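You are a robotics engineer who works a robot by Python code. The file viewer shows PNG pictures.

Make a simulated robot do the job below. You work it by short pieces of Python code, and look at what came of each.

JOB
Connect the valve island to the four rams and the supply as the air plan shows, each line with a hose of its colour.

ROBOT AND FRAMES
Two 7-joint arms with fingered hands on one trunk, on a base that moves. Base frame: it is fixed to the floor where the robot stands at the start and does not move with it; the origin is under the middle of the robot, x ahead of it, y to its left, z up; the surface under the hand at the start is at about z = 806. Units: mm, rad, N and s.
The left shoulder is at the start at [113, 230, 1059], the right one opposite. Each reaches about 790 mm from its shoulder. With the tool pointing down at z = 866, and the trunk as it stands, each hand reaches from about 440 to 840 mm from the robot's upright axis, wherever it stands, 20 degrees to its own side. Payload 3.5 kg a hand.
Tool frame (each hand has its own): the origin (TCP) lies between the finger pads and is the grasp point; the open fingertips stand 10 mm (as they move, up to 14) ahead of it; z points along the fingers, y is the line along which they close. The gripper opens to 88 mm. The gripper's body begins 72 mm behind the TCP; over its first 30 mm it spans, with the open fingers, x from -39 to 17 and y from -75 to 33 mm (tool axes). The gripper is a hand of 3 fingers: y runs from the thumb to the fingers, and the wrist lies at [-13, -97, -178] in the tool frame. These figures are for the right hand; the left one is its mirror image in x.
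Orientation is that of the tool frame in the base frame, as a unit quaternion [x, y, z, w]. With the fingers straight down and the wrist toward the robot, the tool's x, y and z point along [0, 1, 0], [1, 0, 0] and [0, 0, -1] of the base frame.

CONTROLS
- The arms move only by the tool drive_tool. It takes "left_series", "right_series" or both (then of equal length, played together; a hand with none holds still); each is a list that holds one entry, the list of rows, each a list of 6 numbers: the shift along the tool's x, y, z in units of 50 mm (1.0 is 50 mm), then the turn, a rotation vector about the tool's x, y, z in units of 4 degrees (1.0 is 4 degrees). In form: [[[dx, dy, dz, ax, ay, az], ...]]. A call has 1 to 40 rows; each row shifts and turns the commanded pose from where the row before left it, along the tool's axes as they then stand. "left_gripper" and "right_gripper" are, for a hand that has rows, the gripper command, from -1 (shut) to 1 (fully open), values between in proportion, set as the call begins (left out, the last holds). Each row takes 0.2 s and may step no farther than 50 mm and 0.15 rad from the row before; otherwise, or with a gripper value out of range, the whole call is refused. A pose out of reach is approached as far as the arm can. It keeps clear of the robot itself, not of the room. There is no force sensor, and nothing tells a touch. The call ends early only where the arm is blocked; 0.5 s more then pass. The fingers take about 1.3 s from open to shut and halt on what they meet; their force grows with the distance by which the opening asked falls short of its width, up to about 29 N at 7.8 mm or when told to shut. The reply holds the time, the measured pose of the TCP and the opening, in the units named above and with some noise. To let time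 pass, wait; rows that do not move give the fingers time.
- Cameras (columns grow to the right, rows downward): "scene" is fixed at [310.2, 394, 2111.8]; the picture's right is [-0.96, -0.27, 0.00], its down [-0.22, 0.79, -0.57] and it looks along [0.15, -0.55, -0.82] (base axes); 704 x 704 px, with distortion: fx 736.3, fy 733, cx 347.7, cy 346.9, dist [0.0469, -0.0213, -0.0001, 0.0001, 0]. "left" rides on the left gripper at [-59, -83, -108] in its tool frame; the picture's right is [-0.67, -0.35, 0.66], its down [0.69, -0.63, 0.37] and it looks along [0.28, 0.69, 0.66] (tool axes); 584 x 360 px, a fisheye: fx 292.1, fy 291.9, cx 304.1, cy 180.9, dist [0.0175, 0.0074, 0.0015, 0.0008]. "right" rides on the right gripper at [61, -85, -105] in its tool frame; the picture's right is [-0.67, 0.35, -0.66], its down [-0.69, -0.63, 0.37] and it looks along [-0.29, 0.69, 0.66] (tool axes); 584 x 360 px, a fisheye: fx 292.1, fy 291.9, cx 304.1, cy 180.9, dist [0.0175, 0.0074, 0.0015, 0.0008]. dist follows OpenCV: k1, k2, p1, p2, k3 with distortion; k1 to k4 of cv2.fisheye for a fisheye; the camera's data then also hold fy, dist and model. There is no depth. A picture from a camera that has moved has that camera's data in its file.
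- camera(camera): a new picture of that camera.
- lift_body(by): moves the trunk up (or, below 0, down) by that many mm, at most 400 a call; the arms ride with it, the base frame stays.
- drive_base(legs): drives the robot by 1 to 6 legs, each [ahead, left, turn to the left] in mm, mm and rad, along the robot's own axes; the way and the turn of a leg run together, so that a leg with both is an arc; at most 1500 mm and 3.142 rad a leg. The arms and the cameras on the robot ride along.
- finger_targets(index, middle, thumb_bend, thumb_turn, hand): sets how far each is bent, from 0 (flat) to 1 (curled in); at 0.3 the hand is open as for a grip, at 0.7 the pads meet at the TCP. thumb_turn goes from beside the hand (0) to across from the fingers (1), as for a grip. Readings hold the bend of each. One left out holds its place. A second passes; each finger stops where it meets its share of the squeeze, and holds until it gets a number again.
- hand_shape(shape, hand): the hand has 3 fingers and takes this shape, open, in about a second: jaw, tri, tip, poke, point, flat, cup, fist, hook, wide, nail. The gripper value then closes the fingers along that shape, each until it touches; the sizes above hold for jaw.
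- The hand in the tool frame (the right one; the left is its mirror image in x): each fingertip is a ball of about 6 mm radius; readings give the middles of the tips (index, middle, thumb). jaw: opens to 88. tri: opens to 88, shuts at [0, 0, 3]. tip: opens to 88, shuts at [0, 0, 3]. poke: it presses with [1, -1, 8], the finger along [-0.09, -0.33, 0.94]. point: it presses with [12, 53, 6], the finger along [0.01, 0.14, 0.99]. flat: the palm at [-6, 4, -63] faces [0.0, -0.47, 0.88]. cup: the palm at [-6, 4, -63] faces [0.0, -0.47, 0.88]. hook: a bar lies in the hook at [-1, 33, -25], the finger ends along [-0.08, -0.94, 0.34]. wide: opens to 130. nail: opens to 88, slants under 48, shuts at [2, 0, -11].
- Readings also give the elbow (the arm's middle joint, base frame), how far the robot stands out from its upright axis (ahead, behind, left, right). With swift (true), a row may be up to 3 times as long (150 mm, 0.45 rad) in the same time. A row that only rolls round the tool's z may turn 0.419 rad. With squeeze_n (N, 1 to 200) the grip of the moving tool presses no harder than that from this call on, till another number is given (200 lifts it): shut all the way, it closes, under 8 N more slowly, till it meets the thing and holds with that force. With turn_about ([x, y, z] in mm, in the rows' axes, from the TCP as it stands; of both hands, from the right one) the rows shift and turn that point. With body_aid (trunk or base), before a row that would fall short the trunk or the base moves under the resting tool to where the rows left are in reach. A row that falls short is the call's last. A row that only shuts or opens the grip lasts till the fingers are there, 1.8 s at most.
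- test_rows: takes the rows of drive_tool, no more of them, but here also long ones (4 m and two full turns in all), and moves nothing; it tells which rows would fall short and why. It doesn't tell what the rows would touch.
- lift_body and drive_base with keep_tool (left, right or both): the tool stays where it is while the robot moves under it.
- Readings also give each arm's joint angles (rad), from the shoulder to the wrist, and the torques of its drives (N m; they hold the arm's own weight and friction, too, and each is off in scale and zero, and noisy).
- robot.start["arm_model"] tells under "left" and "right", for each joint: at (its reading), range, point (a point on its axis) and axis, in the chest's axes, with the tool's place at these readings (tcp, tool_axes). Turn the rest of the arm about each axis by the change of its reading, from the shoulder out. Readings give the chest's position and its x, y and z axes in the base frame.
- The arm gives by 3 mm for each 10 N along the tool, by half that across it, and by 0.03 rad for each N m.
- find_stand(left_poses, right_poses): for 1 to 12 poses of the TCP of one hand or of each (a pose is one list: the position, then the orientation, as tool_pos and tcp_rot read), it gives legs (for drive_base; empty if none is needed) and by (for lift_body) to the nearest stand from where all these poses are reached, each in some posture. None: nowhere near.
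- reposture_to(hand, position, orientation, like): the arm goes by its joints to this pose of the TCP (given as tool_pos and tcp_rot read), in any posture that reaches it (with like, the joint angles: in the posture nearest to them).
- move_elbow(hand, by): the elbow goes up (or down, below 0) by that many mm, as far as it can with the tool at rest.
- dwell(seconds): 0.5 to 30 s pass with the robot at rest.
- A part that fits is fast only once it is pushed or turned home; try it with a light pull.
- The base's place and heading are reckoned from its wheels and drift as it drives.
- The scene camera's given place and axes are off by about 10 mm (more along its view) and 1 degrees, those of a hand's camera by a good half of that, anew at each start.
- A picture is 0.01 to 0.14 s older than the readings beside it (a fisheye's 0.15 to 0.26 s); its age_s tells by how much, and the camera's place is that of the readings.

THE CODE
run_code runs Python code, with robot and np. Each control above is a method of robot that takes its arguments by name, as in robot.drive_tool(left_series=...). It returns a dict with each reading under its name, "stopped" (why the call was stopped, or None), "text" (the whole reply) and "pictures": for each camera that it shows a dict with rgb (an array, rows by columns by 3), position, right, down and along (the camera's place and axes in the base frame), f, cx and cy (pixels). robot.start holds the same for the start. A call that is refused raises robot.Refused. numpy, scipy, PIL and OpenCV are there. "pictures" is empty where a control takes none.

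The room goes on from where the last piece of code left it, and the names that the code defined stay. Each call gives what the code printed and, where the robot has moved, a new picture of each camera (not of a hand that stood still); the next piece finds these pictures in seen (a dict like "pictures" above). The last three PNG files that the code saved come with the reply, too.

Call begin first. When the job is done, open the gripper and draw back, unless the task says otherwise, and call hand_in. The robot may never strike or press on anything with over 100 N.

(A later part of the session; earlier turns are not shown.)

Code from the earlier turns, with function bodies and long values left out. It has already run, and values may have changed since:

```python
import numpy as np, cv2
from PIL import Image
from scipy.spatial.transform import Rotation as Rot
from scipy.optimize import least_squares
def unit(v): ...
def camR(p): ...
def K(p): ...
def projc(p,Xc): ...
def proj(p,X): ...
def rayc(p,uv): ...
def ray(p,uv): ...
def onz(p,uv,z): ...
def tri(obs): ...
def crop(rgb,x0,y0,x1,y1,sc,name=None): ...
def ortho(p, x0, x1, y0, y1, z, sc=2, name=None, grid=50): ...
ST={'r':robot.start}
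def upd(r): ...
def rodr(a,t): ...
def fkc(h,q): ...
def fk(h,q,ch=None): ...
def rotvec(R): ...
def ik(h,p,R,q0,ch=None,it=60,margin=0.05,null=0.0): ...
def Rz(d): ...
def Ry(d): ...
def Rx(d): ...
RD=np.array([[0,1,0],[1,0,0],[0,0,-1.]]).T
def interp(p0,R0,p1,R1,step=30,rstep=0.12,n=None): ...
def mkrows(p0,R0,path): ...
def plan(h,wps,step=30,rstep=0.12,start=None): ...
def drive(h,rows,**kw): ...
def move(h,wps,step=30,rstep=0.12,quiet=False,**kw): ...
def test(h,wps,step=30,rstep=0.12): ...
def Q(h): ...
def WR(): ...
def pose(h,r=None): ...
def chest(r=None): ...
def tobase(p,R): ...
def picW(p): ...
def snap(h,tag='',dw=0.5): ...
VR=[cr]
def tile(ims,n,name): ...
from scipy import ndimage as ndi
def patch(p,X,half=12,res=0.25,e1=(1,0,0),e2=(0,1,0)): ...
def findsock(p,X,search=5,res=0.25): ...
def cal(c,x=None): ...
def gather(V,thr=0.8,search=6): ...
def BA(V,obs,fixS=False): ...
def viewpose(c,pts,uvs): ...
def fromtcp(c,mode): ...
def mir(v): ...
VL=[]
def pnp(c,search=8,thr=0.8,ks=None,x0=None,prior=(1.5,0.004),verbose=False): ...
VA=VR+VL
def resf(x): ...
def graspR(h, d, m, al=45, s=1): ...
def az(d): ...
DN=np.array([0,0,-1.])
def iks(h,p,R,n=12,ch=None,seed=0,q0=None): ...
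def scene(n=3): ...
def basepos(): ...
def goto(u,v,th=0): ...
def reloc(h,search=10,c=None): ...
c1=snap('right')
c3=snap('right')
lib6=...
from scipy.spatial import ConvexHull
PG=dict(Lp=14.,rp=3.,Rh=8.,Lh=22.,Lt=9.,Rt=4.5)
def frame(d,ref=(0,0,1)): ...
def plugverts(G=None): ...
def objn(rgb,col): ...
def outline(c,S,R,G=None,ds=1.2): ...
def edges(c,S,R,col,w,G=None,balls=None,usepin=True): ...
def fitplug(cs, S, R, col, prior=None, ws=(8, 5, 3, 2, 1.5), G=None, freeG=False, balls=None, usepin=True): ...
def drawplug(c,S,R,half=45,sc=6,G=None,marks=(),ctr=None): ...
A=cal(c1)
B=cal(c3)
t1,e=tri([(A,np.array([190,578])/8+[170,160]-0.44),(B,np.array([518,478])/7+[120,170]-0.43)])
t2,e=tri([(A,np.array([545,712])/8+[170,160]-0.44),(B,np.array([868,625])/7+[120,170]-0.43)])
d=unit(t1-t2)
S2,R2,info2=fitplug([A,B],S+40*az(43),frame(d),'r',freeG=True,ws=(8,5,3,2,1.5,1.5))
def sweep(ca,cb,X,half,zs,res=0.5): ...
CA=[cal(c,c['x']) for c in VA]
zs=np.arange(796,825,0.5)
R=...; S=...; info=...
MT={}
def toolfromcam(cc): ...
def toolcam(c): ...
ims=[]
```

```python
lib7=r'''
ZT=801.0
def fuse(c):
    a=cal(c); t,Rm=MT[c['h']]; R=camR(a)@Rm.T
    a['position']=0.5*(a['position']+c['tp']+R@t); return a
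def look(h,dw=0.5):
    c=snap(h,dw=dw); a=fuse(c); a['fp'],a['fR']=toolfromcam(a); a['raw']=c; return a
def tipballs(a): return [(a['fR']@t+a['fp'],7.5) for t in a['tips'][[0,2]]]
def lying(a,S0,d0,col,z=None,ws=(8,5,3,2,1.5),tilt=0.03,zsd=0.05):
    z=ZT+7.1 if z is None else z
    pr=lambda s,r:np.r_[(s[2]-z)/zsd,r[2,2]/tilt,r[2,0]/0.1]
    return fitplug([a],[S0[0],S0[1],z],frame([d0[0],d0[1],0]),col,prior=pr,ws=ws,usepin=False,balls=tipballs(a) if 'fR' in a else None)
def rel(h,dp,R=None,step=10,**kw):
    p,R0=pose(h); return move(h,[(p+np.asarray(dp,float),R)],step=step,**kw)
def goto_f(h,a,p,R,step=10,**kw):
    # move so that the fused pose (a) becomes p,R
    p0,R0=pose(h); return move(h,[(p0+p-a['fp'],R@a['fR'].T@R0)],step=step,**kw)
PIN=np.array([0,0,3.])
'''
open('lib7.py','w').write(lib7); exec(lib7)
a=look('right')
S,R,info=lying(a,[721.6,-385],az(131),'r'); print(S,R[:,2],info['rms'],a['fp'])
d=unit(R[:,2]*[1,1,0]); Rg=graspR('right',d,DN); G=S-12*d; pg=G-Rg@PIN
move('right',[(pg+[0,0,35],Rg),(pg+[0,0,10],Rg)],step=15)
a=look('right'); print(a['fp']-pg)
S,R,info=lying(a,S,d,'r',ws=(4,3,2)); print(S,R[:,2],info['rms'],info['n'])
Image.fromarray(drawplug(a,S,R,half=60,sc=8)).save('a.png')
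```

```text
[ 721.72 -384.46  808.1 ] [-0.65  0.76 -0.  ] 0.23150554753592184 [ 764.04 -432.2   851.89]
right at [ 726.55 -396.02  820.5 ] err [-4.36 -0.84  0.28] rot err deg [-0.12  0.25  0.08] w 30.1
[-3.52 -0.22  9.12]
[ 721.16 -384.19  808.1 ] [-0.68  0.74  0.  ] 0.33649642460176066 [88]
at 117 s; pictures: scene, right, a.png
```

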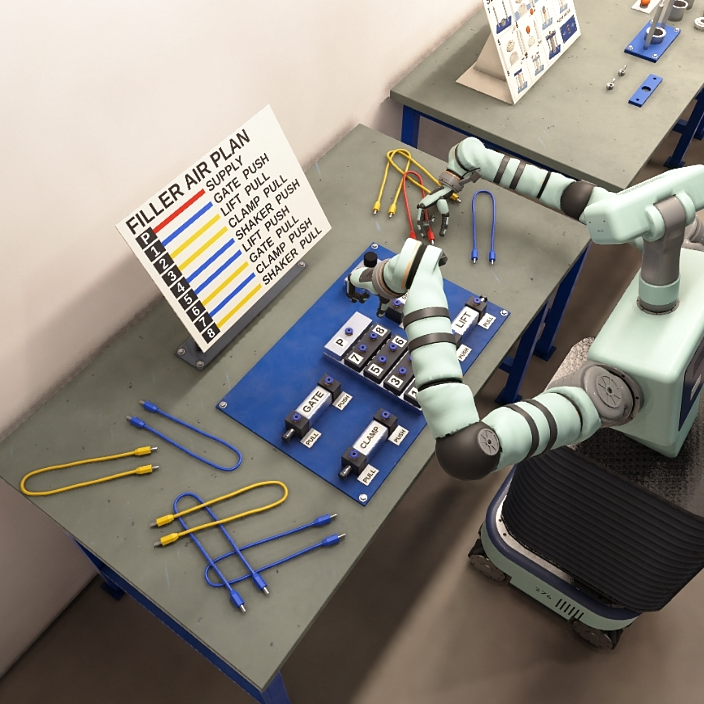

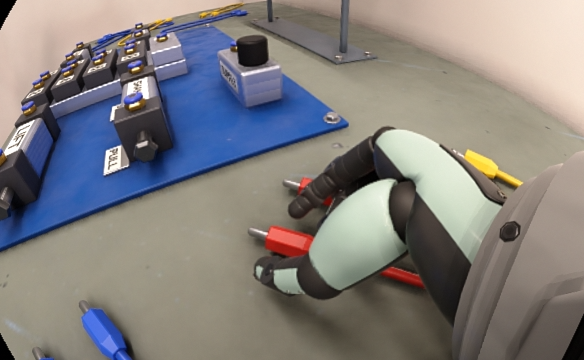

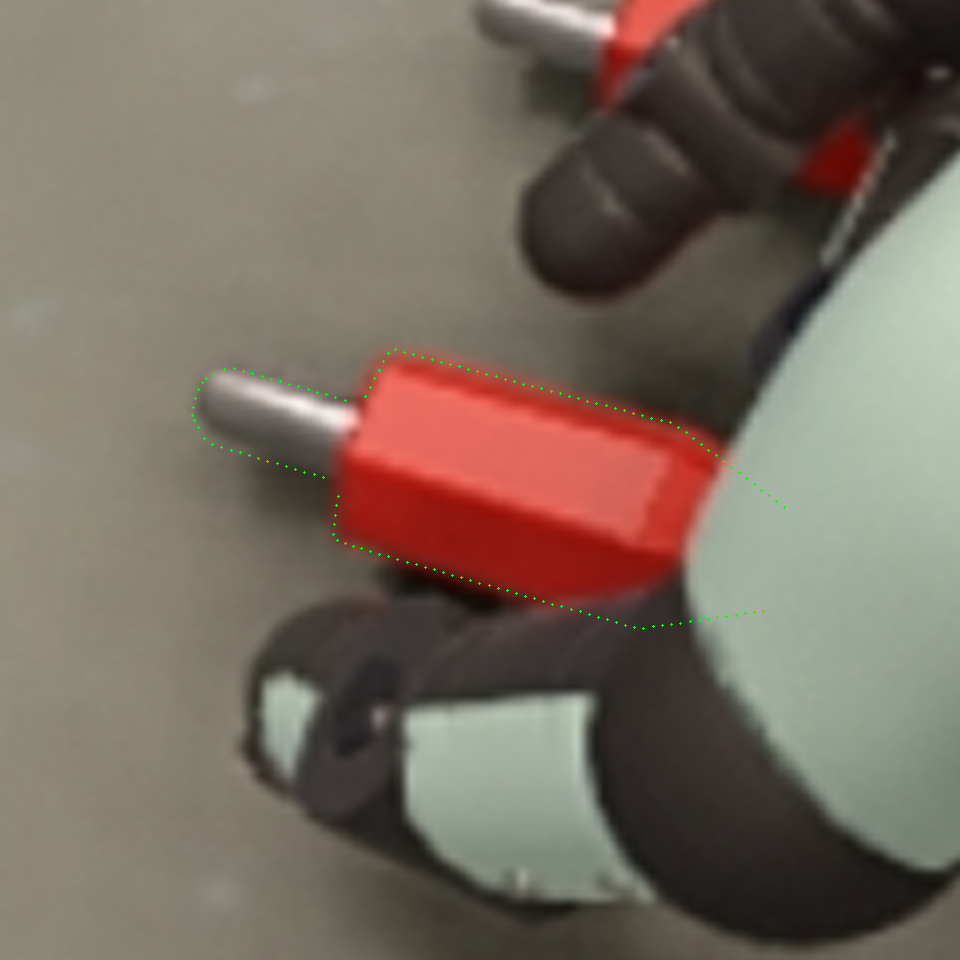

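```python
d=unit(az(131.5)); Rg=graspR('right',d,DN); G=S-12*d; pg=G-Rg@PIN
for dz in [6,2,0]:
    goto_f('right',a,pg+[0,0,dz],Rg,step=3); a=look('right'); print(dz,a['fp']-pg,a['tp']-pg,a['tips'].ravel(),ST['r']['right_joint torques'])
S,R,info=lying(a,S,d,'r',ws=(4,3,2)); print(S,R[:,2],info['rms'],info['n'])
Image.fromarray(drawplug(a,S,R,half=60,sc=8)).save('a.png')
```

```text
right at [ 730.96 -394.38  816.3 ] err [ 1.09  0.93 -1.28] rot err deg [ 0.23 -0.28  0.15] w 30.1
6 [1.16 0.19 5.91] [0.51 0.19 6.08] [ -0.1  21.2   4.6  -7.6  -3.  -39.7   0.4 -21.9   2.1] [15.38, 6.7, 3.83, 3.0, 0.44, 0.28, 0.0]
right at [ 729.86 -394.58  812.5 ] err [-0.01  0.18  0.11] rot err deg [-0.15  0.41  0.08] w 30.1
2 [-0.42 -0.07  1.89] [-0.66  0.19  2.38] [ -0.1  21.2   4.6  -7.6  -3.  -39.7   0.4 -21.9   2.1] [15.58, 6.93, 3.77, 2.99, 0.43, 0.29, -0.01]
right at [ 729.46 -394.08  810.8 ] err [-0.82  0.42  0.09] rot err deg [-0.03 -0.12  0.01] w 30.1
0 [ 0.56  0.48 -0.21] [-1.    0.81  0.68] [ -0.1  21.2   4.6  -7.6  -3.  -39.7   0.4 -21.9   2.1] [15.29, 6.85, 3.74, 3.11, 0.42, 0.3, 0.03]
[ 721.23 -384.4   808.1 ] [-0.68  0.73  0.01] 0.3150944476516155 [102]
at 121 s; pictures: scene, right, a.png
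```

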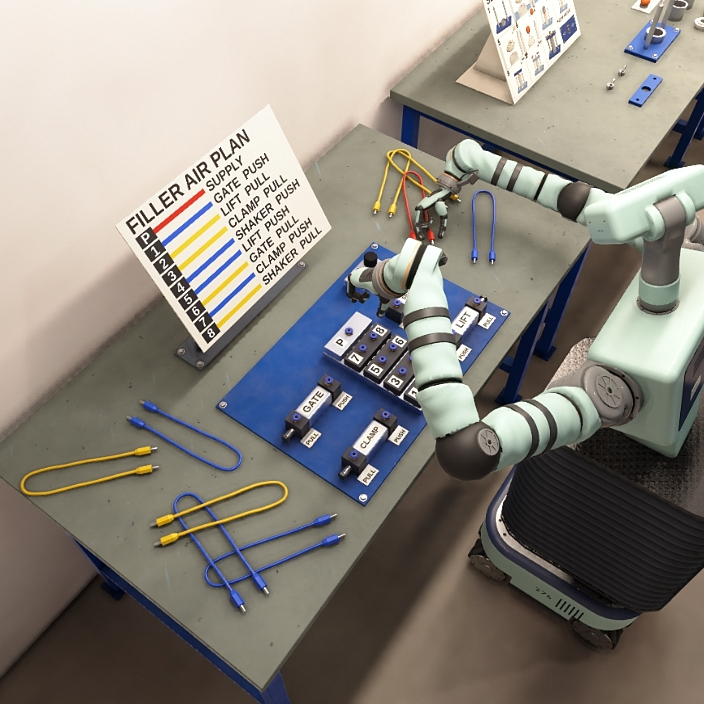

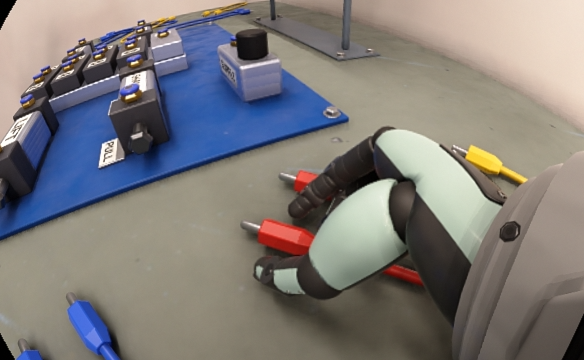

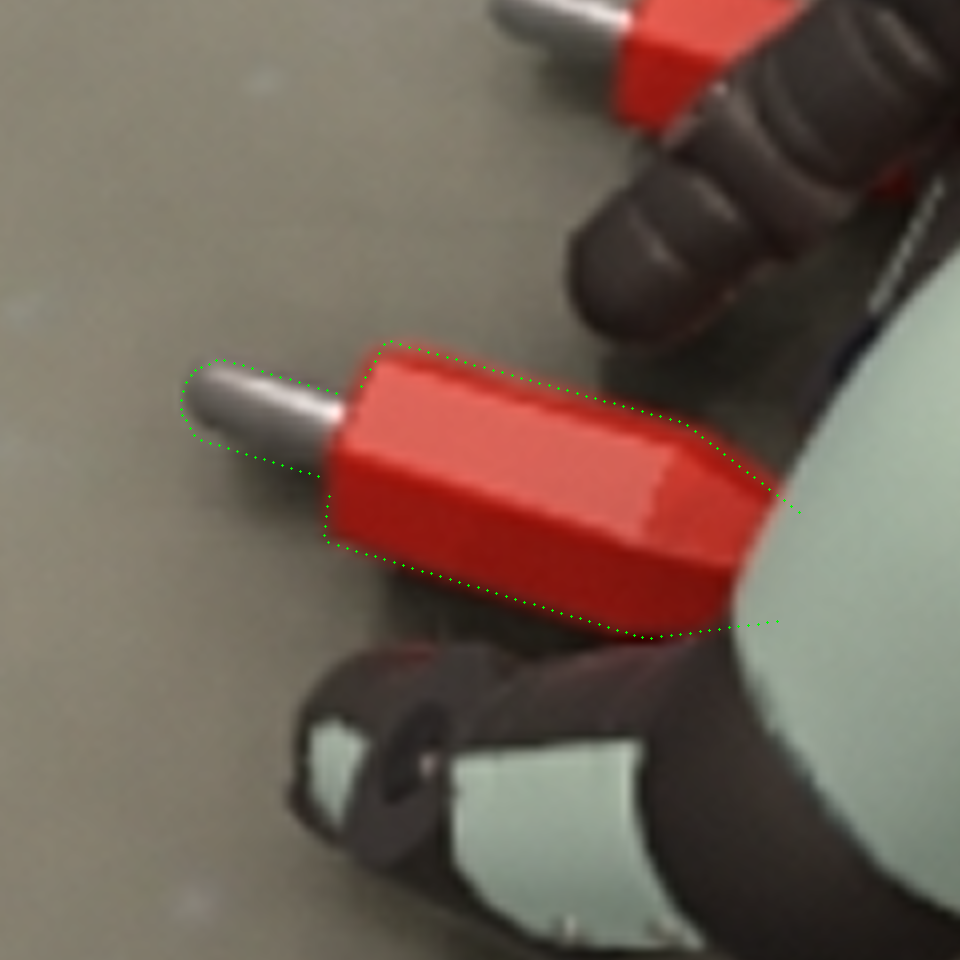

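```python
rel('right',[0,0,-0.8]); a0_=look('right'); print(a0_['tips'].ravel())
r=drive('right',[[0]*6],grip=-1,squeeze_n=15); a1=look('right'); print(ST['r']['right_grip_width'],a1['tips'].ravel())
rel('right',[0,0,25],step=6); a2=look('right'); print(ST['r']['right_grip_width'],a2['tips'].ravel())
def zoom(a,x0=215,y0=180,x1=345,y1=305,sc=6): return crop(a['rgb'],x0,y0,x1,y1,sc)
tile([zoom(a1),zoom(a2)],2,'a.png')
```

```text
right at [ 729.61 -393.61  810.3 ] err [0.08 0.35 0.2 ] rot err deg [ 0.13  0.08 -0.01] w 30.1
[ -0.1  21.2   4.6  -7.6  -3.  -39.7   0.4 -21.9   2.1]
10.1 [  1.    9.6   2.9  -6.1  -3.3 -47.9   1.6 -11.6   2.5]
right at [ 730.11 -394.38  836.2 ] err [-1.66 -0.4   1.2 ] rot err deg [ 0.15 -0.04  0.05] w 10.2
10.2 [  1.    9.6   2.9  -7.2  -1.9 -49.1   1.6 -11.6   2.5]
at 126 s; pictures: scene, right, a.png
```

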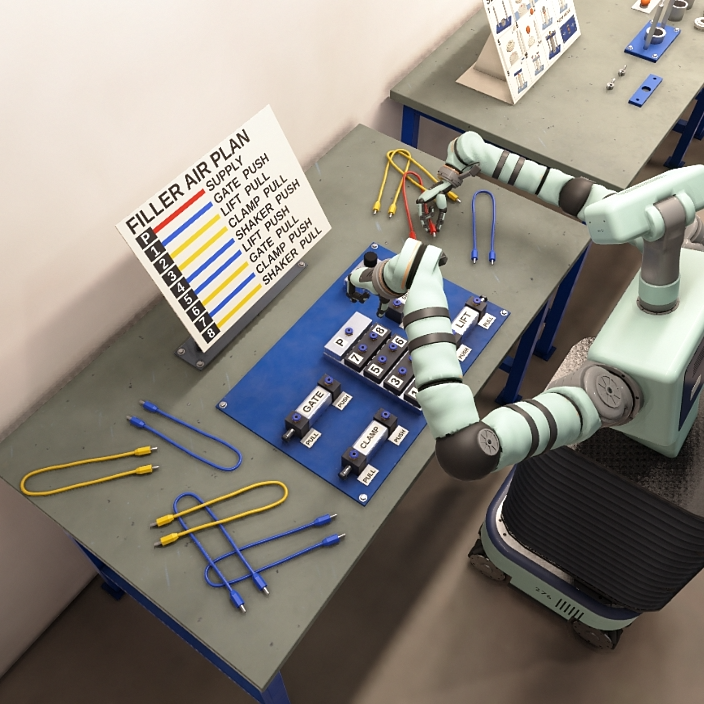

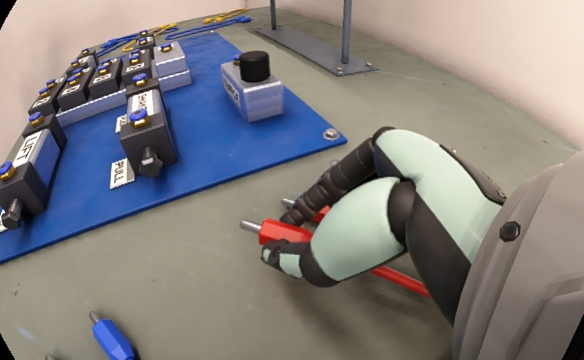

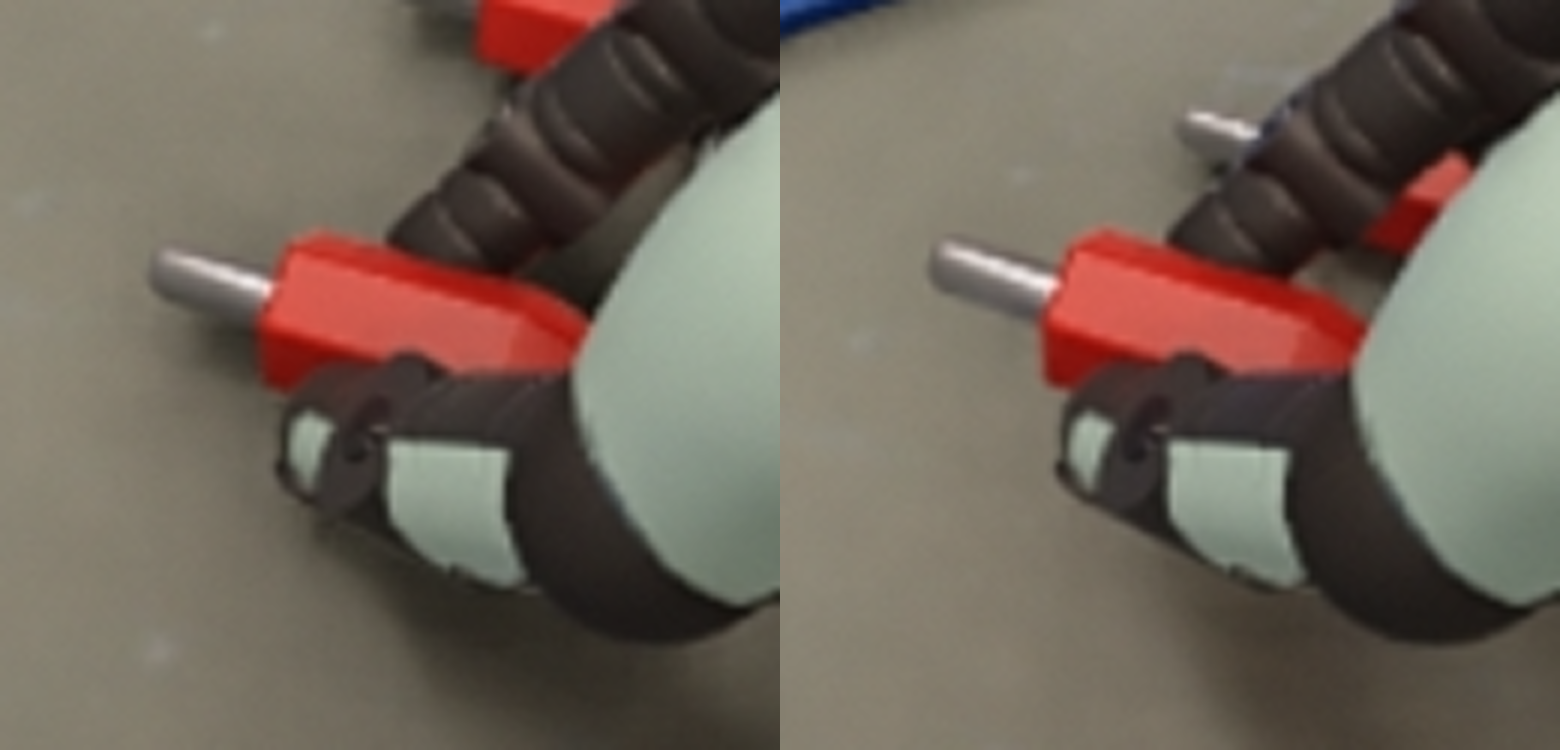

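```python
lib8=r'''
def inhand(a,col,S0=None,R0=None,al=45,s=1,ws=(6,4,3,2,1.5),usepin=False):
    tc=toolcam(a); t=a['tips']; mid=0.5*(t[0]+t[2]); yv=unit(t[0]-t[2]); sg=s*(1 if a['h']=='right' else -1)
    if S0 is None:
        d=np.array([sg*np.cos(np.radians(al)),0,np.sin(np.radians(al))]); S0=mid+12*d
        e2=np.array([0,1.,0]); R0=np.array([np.cross(e2,d),e2,d]).T
    def pr(S,R):
        v=mid-S; v=v-R[:,2]*(v@R[:,2])
        return np.r_[(v@yv)/0.25,(R[:,2]@yv)/0.08,(R[:,0]@yv)/0.15]
    S,R,info=fitplug([tc],S0,R0,col,prior=pr,ws=ws,usepin=usepin,balls=[(t[2],8)])
    v=mid-S; info['along']=float(v@R[:,2]); info['off']=float(v@R[:,0]); info['al']=float(np.degrees(np.arctan2(R[2,2],sg*R[0,2]))); info['yaw']=float(np.degrees(np.arcsin(R[1,2])))
    info['tc']=tc
    print('inhand S',S,'tip',S+PG['Lp']*R[:,2],'al %.1f yaw %.1f along %.1f off %.1f rms %.2f'%(info['al'],info['yaw'],info['along'],info['off'],info['rms']),info['n'])
    return S,R,info
'''
open('lib8.py','w').write(lib8); exec(lib8)
St,Rt,info=inhand(a2,'r'); im1=drawplug(info['tc'],St,Rt,sc=8)
rel('right',[-25,28,100],step=15); a3=look('right',1.0)
St,Rt,info=inhand(a3,'r',St,Rt); tile([im1,drawplug(info['tc'],St,Rt,sc=8)],2,'a.png')
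crop(scene()['rgb'],340,110,520,290,6,'b.png');
```

```text
inhand S [ 8.57 -1.16 10.2 ] tip [18.79 -1.29 20.05] al 44.0 yaw -0.5 along -10.4 off 0.4 rms 0.23 [55]
right at [ 705.68 -367.27  934.6 ] err [ 0.66 -0.86 -1.3 ] rot err deg [-0.13 -0.08  0.01] w 9.0
inhand S [ 9.62 -0.84  8.93] tip [20.76 -0.05 17.69] al 38.2 yaw 3.2 along -10.8 off -0.8 rms 0.23 [60]
at 131 s; pictures: scene, right, a.png, b.png
```

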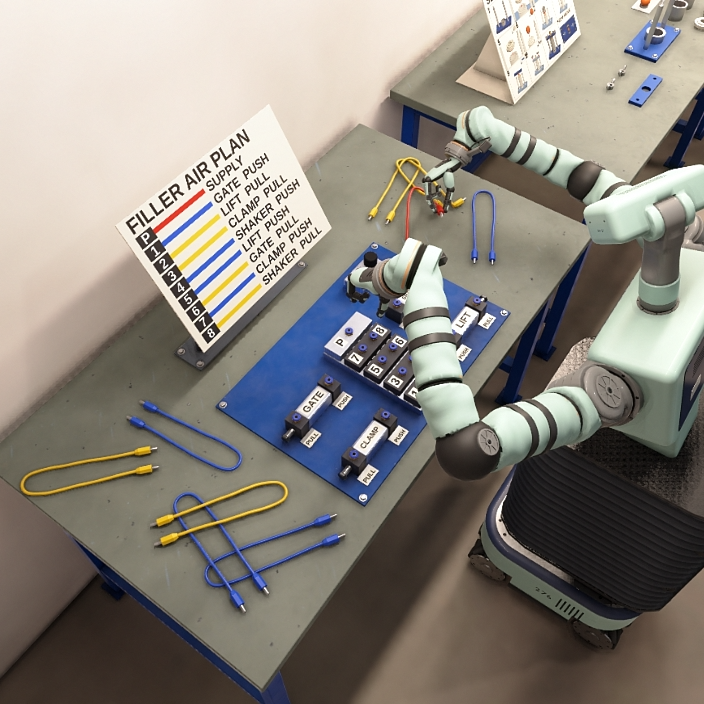

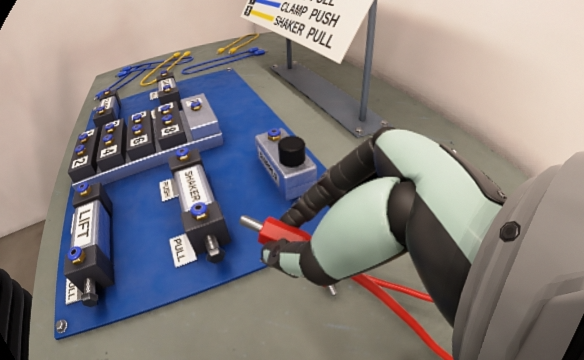

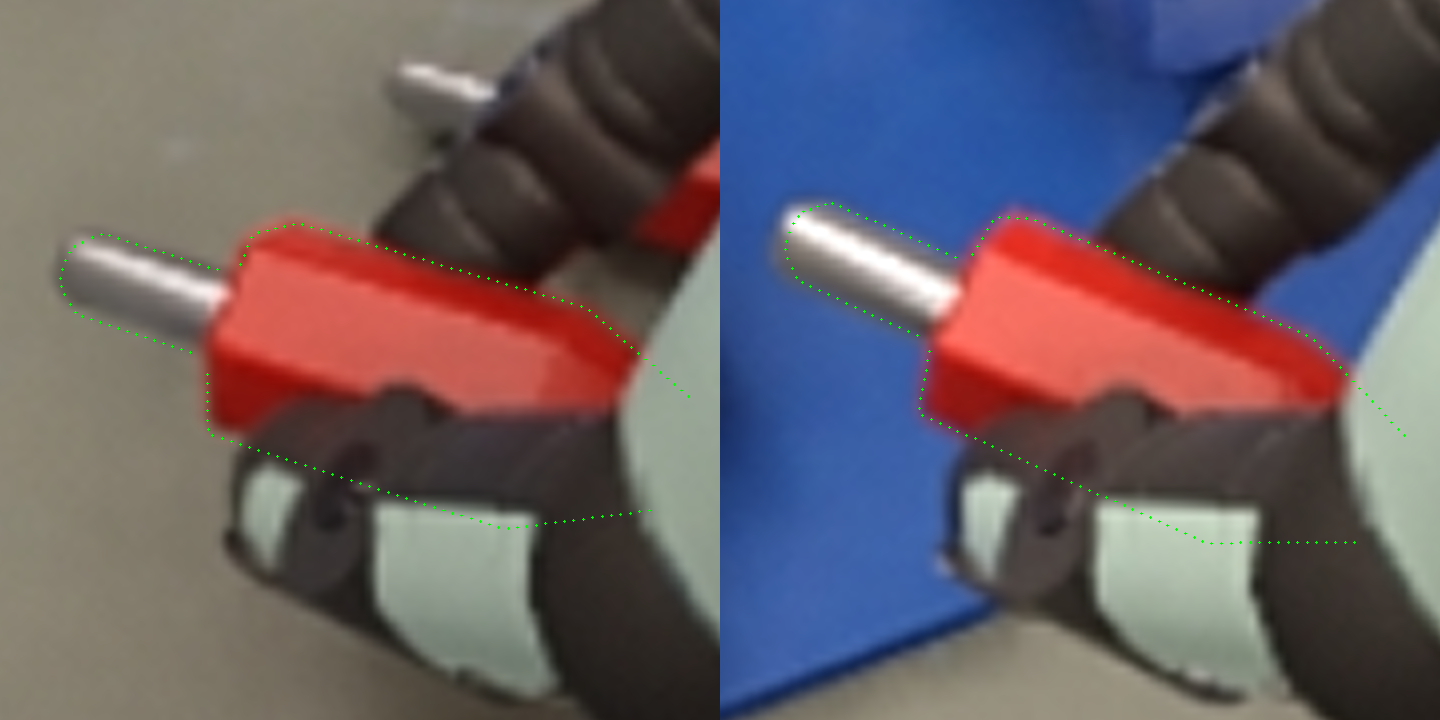

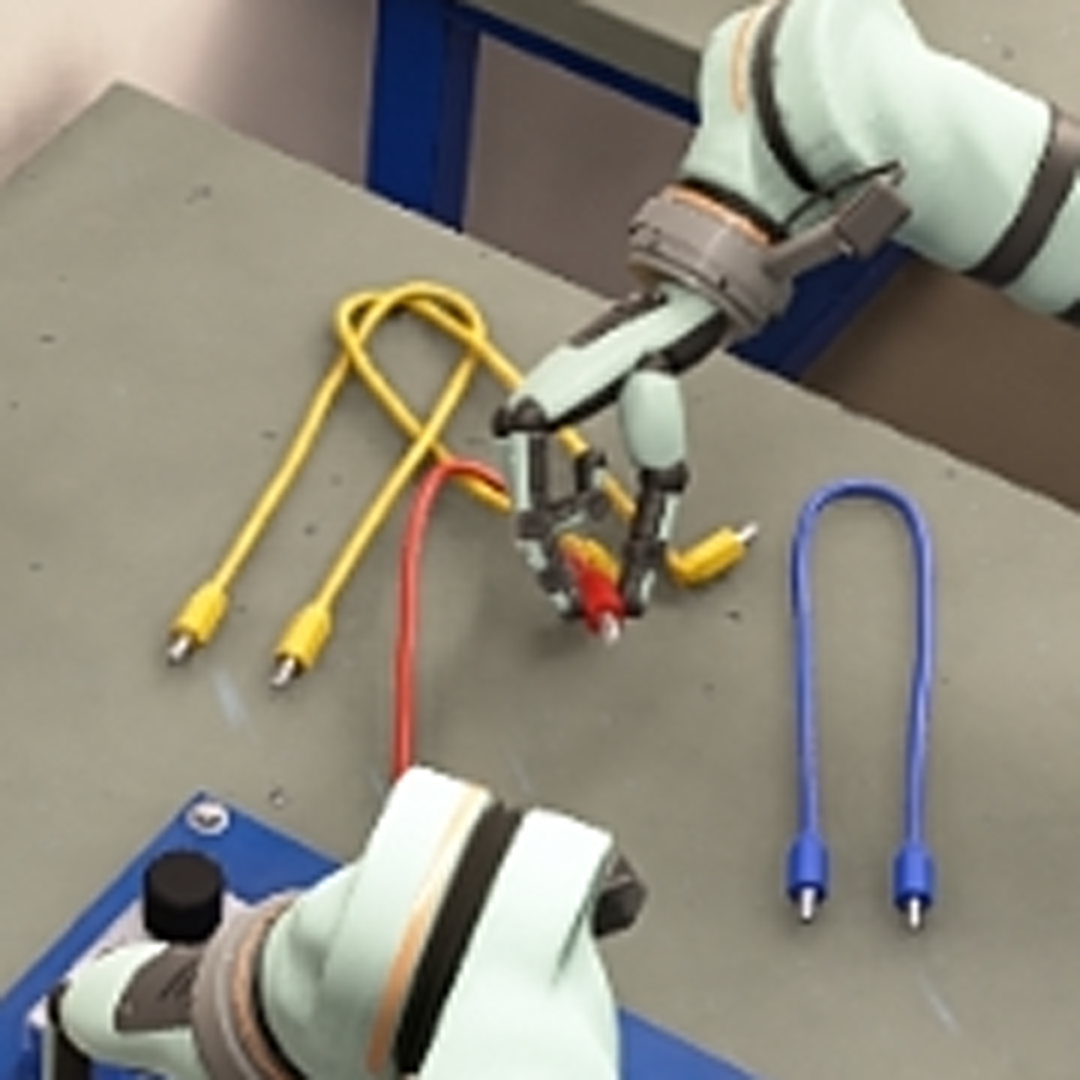

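```python
move('left',[([480,330,1000],Rz(20)@RD)])
sc1=scene()
rel('right',[-10,10,70],step=15); a3=look('right',1.0); St,Rt,info=inhand(a3,'r',St,Rt)
tile([crop(sc1['rgb'],340,110,520,290,4),crop(scene()['rgb'],340,110,520,290,4)],2,'b.png');
```

```text
left at [481.67 330.35 999.3 ] err [ 1.67  0.35 -0.7 ] rot err deg [-0.15 -0.06 -0.34] w 42.5
right at [ 694.43 -355.34 1005.4 ] err [-1.39  1.46  1.2 ] rot err deg [-0.01 -0.04  0.06] w 8.0
inhand S [10.91 -1.76  0.13] tip [24.87 -1.75 -2.44] al -10.4 yaw 0.0 along -10.1 off 0.9 rms 0.41 [49]
at 139 s; pictures: scene, right, left, b.png
```

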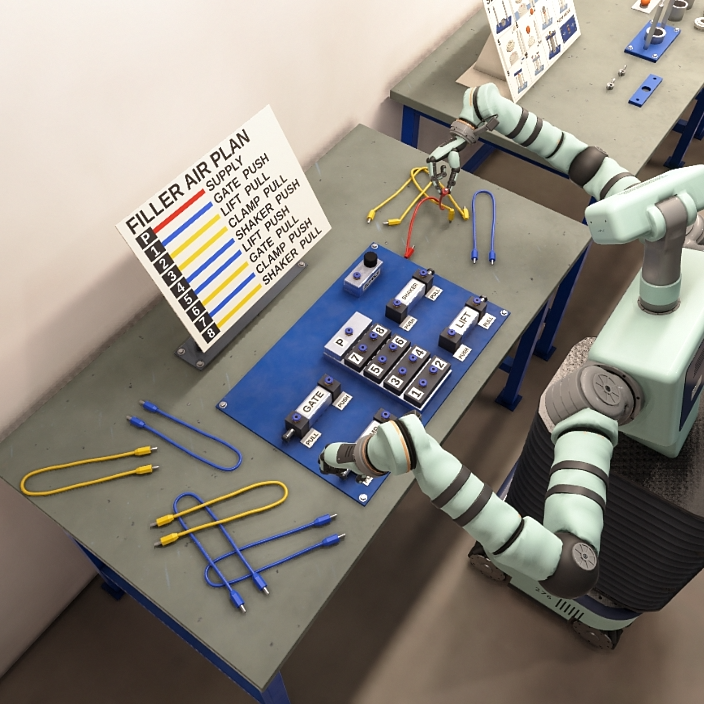

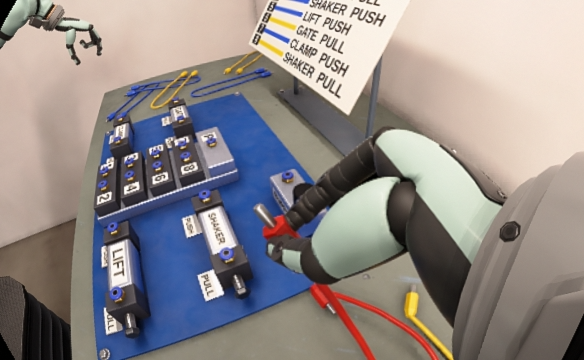

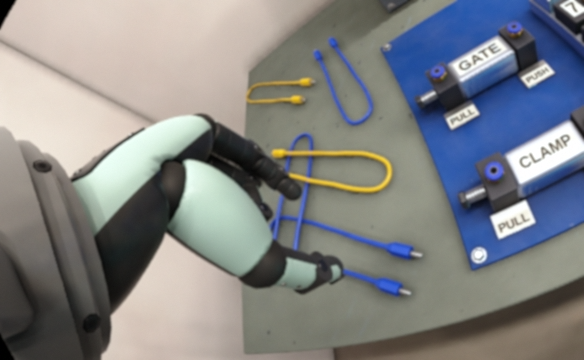

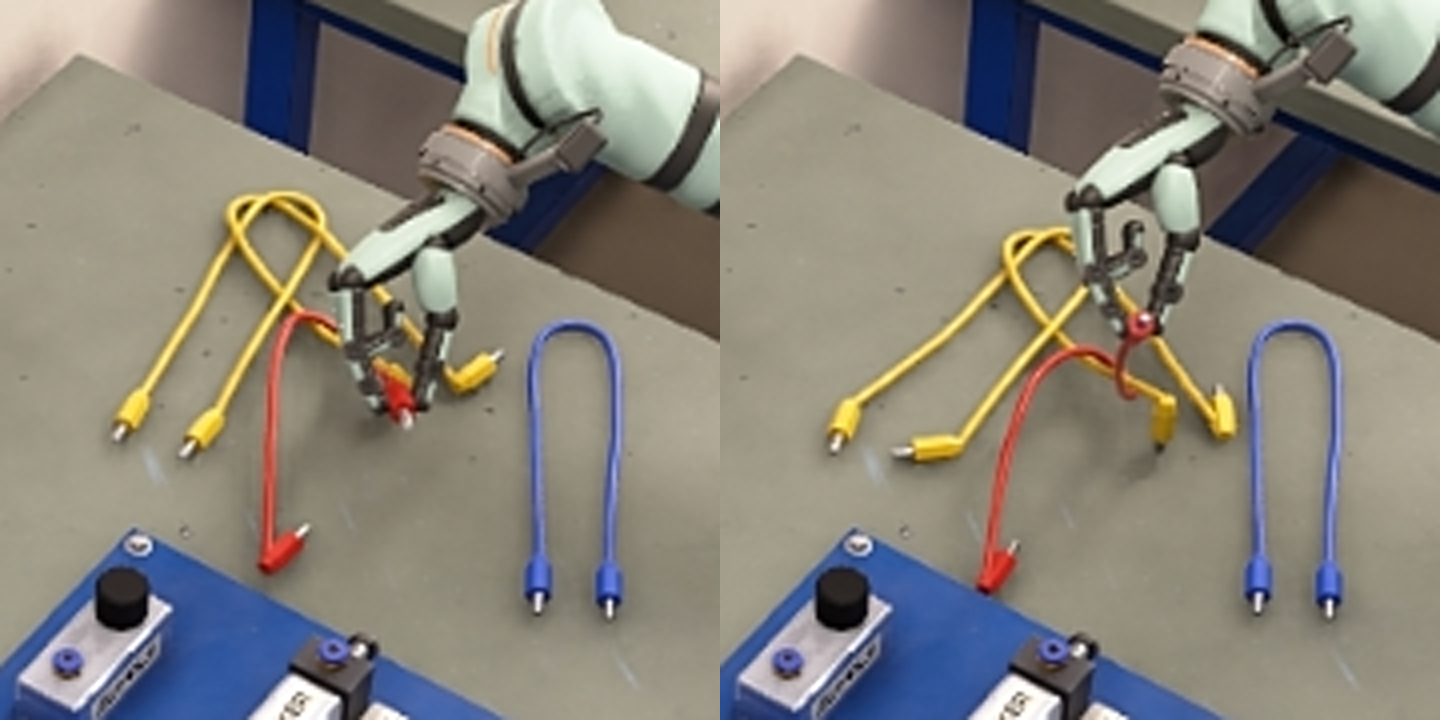

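```python
ims=[zoom(a3,215,160,345,285,5)]
for i in range(2):
    a=look('right',2.0); print(ST['r']['right_grip_width'],a['tips'].ravel(),ST['r']['right_bend']); ims.append(zoom(a,215,160,345,285,5))
tile(ims,3,'a.png')
crop(scene()['rgb'],360,140,490,270,8,'b.png');
```

```text
6.1 [  1.9   6.4   3.   -7.2  -1.9 -49.1   1.2  -9.4   2.8] [0.7, 1.0, 0.67, 1.0]
6.1 [  1.9   6.4   3.   -7.2  -1.9 -49.1   2.2  -9.4   1.5] [0.7, 1.0, 0.67, 1.0]
at 147 s; pictures: scene, a.png, b.png
```

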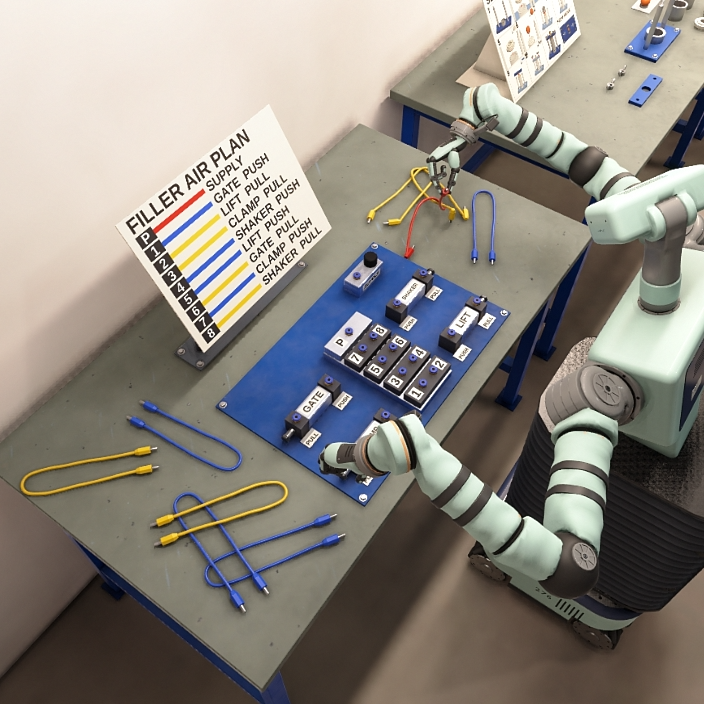

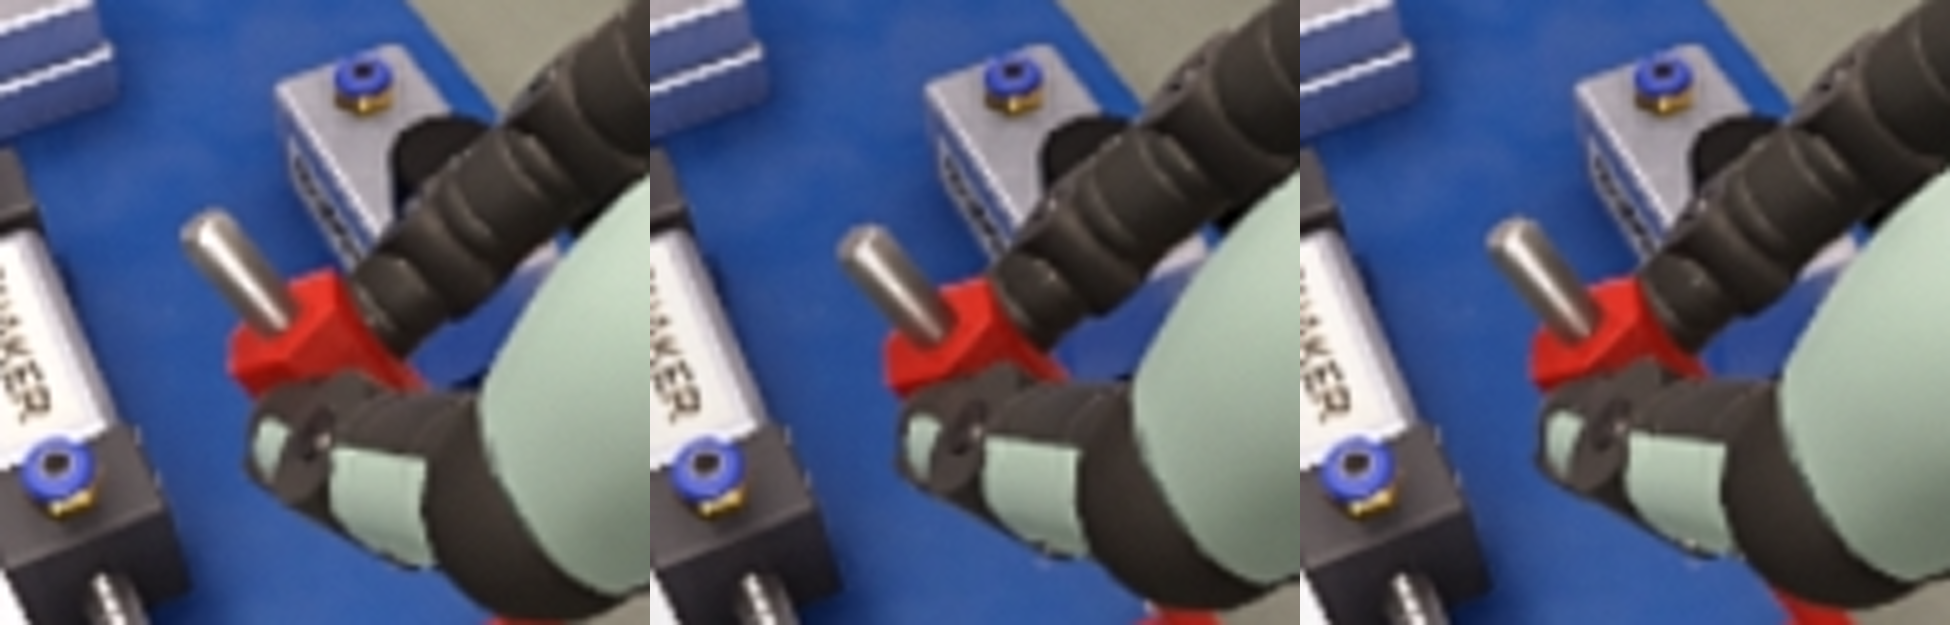

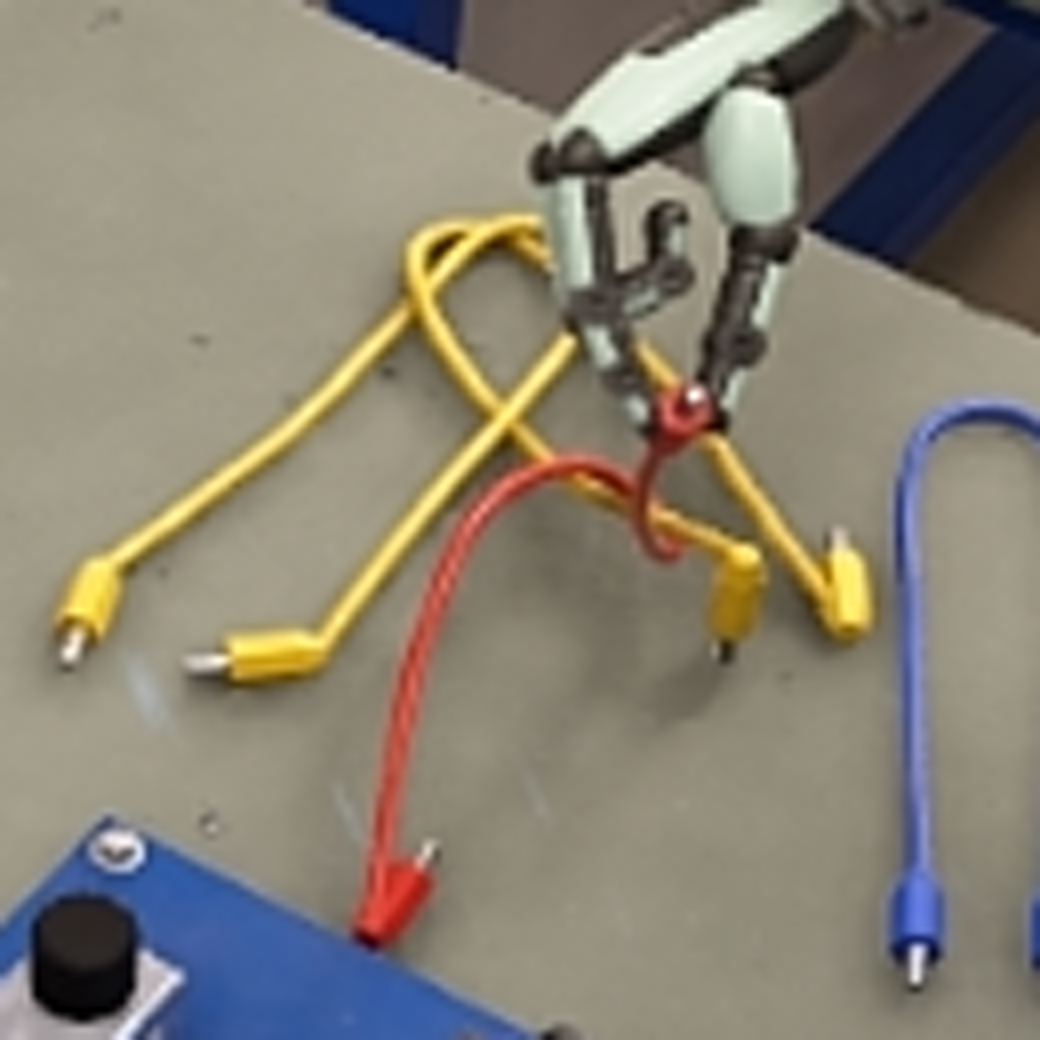

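```python
rel('right',[-130,10,-20],step=20); a=look('right'); print(ST['r']['right_grip_width'],a['tips'].ravel())
Image.fromarray(zoom(a,215,160,345,285,5)).save('a.png')
crop(scene()['rgb'],360,140,530,310,6,'b.png');
```

```text
right at [ 563.87 -344.27  983.6 ] err [-0.76  1.31 -1.4 ] rot err deg [-0.15 -0.24 -0.31] w 1.7
3.7 [  0.7   5.4   3.4  -7.2  -1.9 -49.1   3.   -9.    2.3]
at 151 s; pictures: scene, right, a.png, b.png
```

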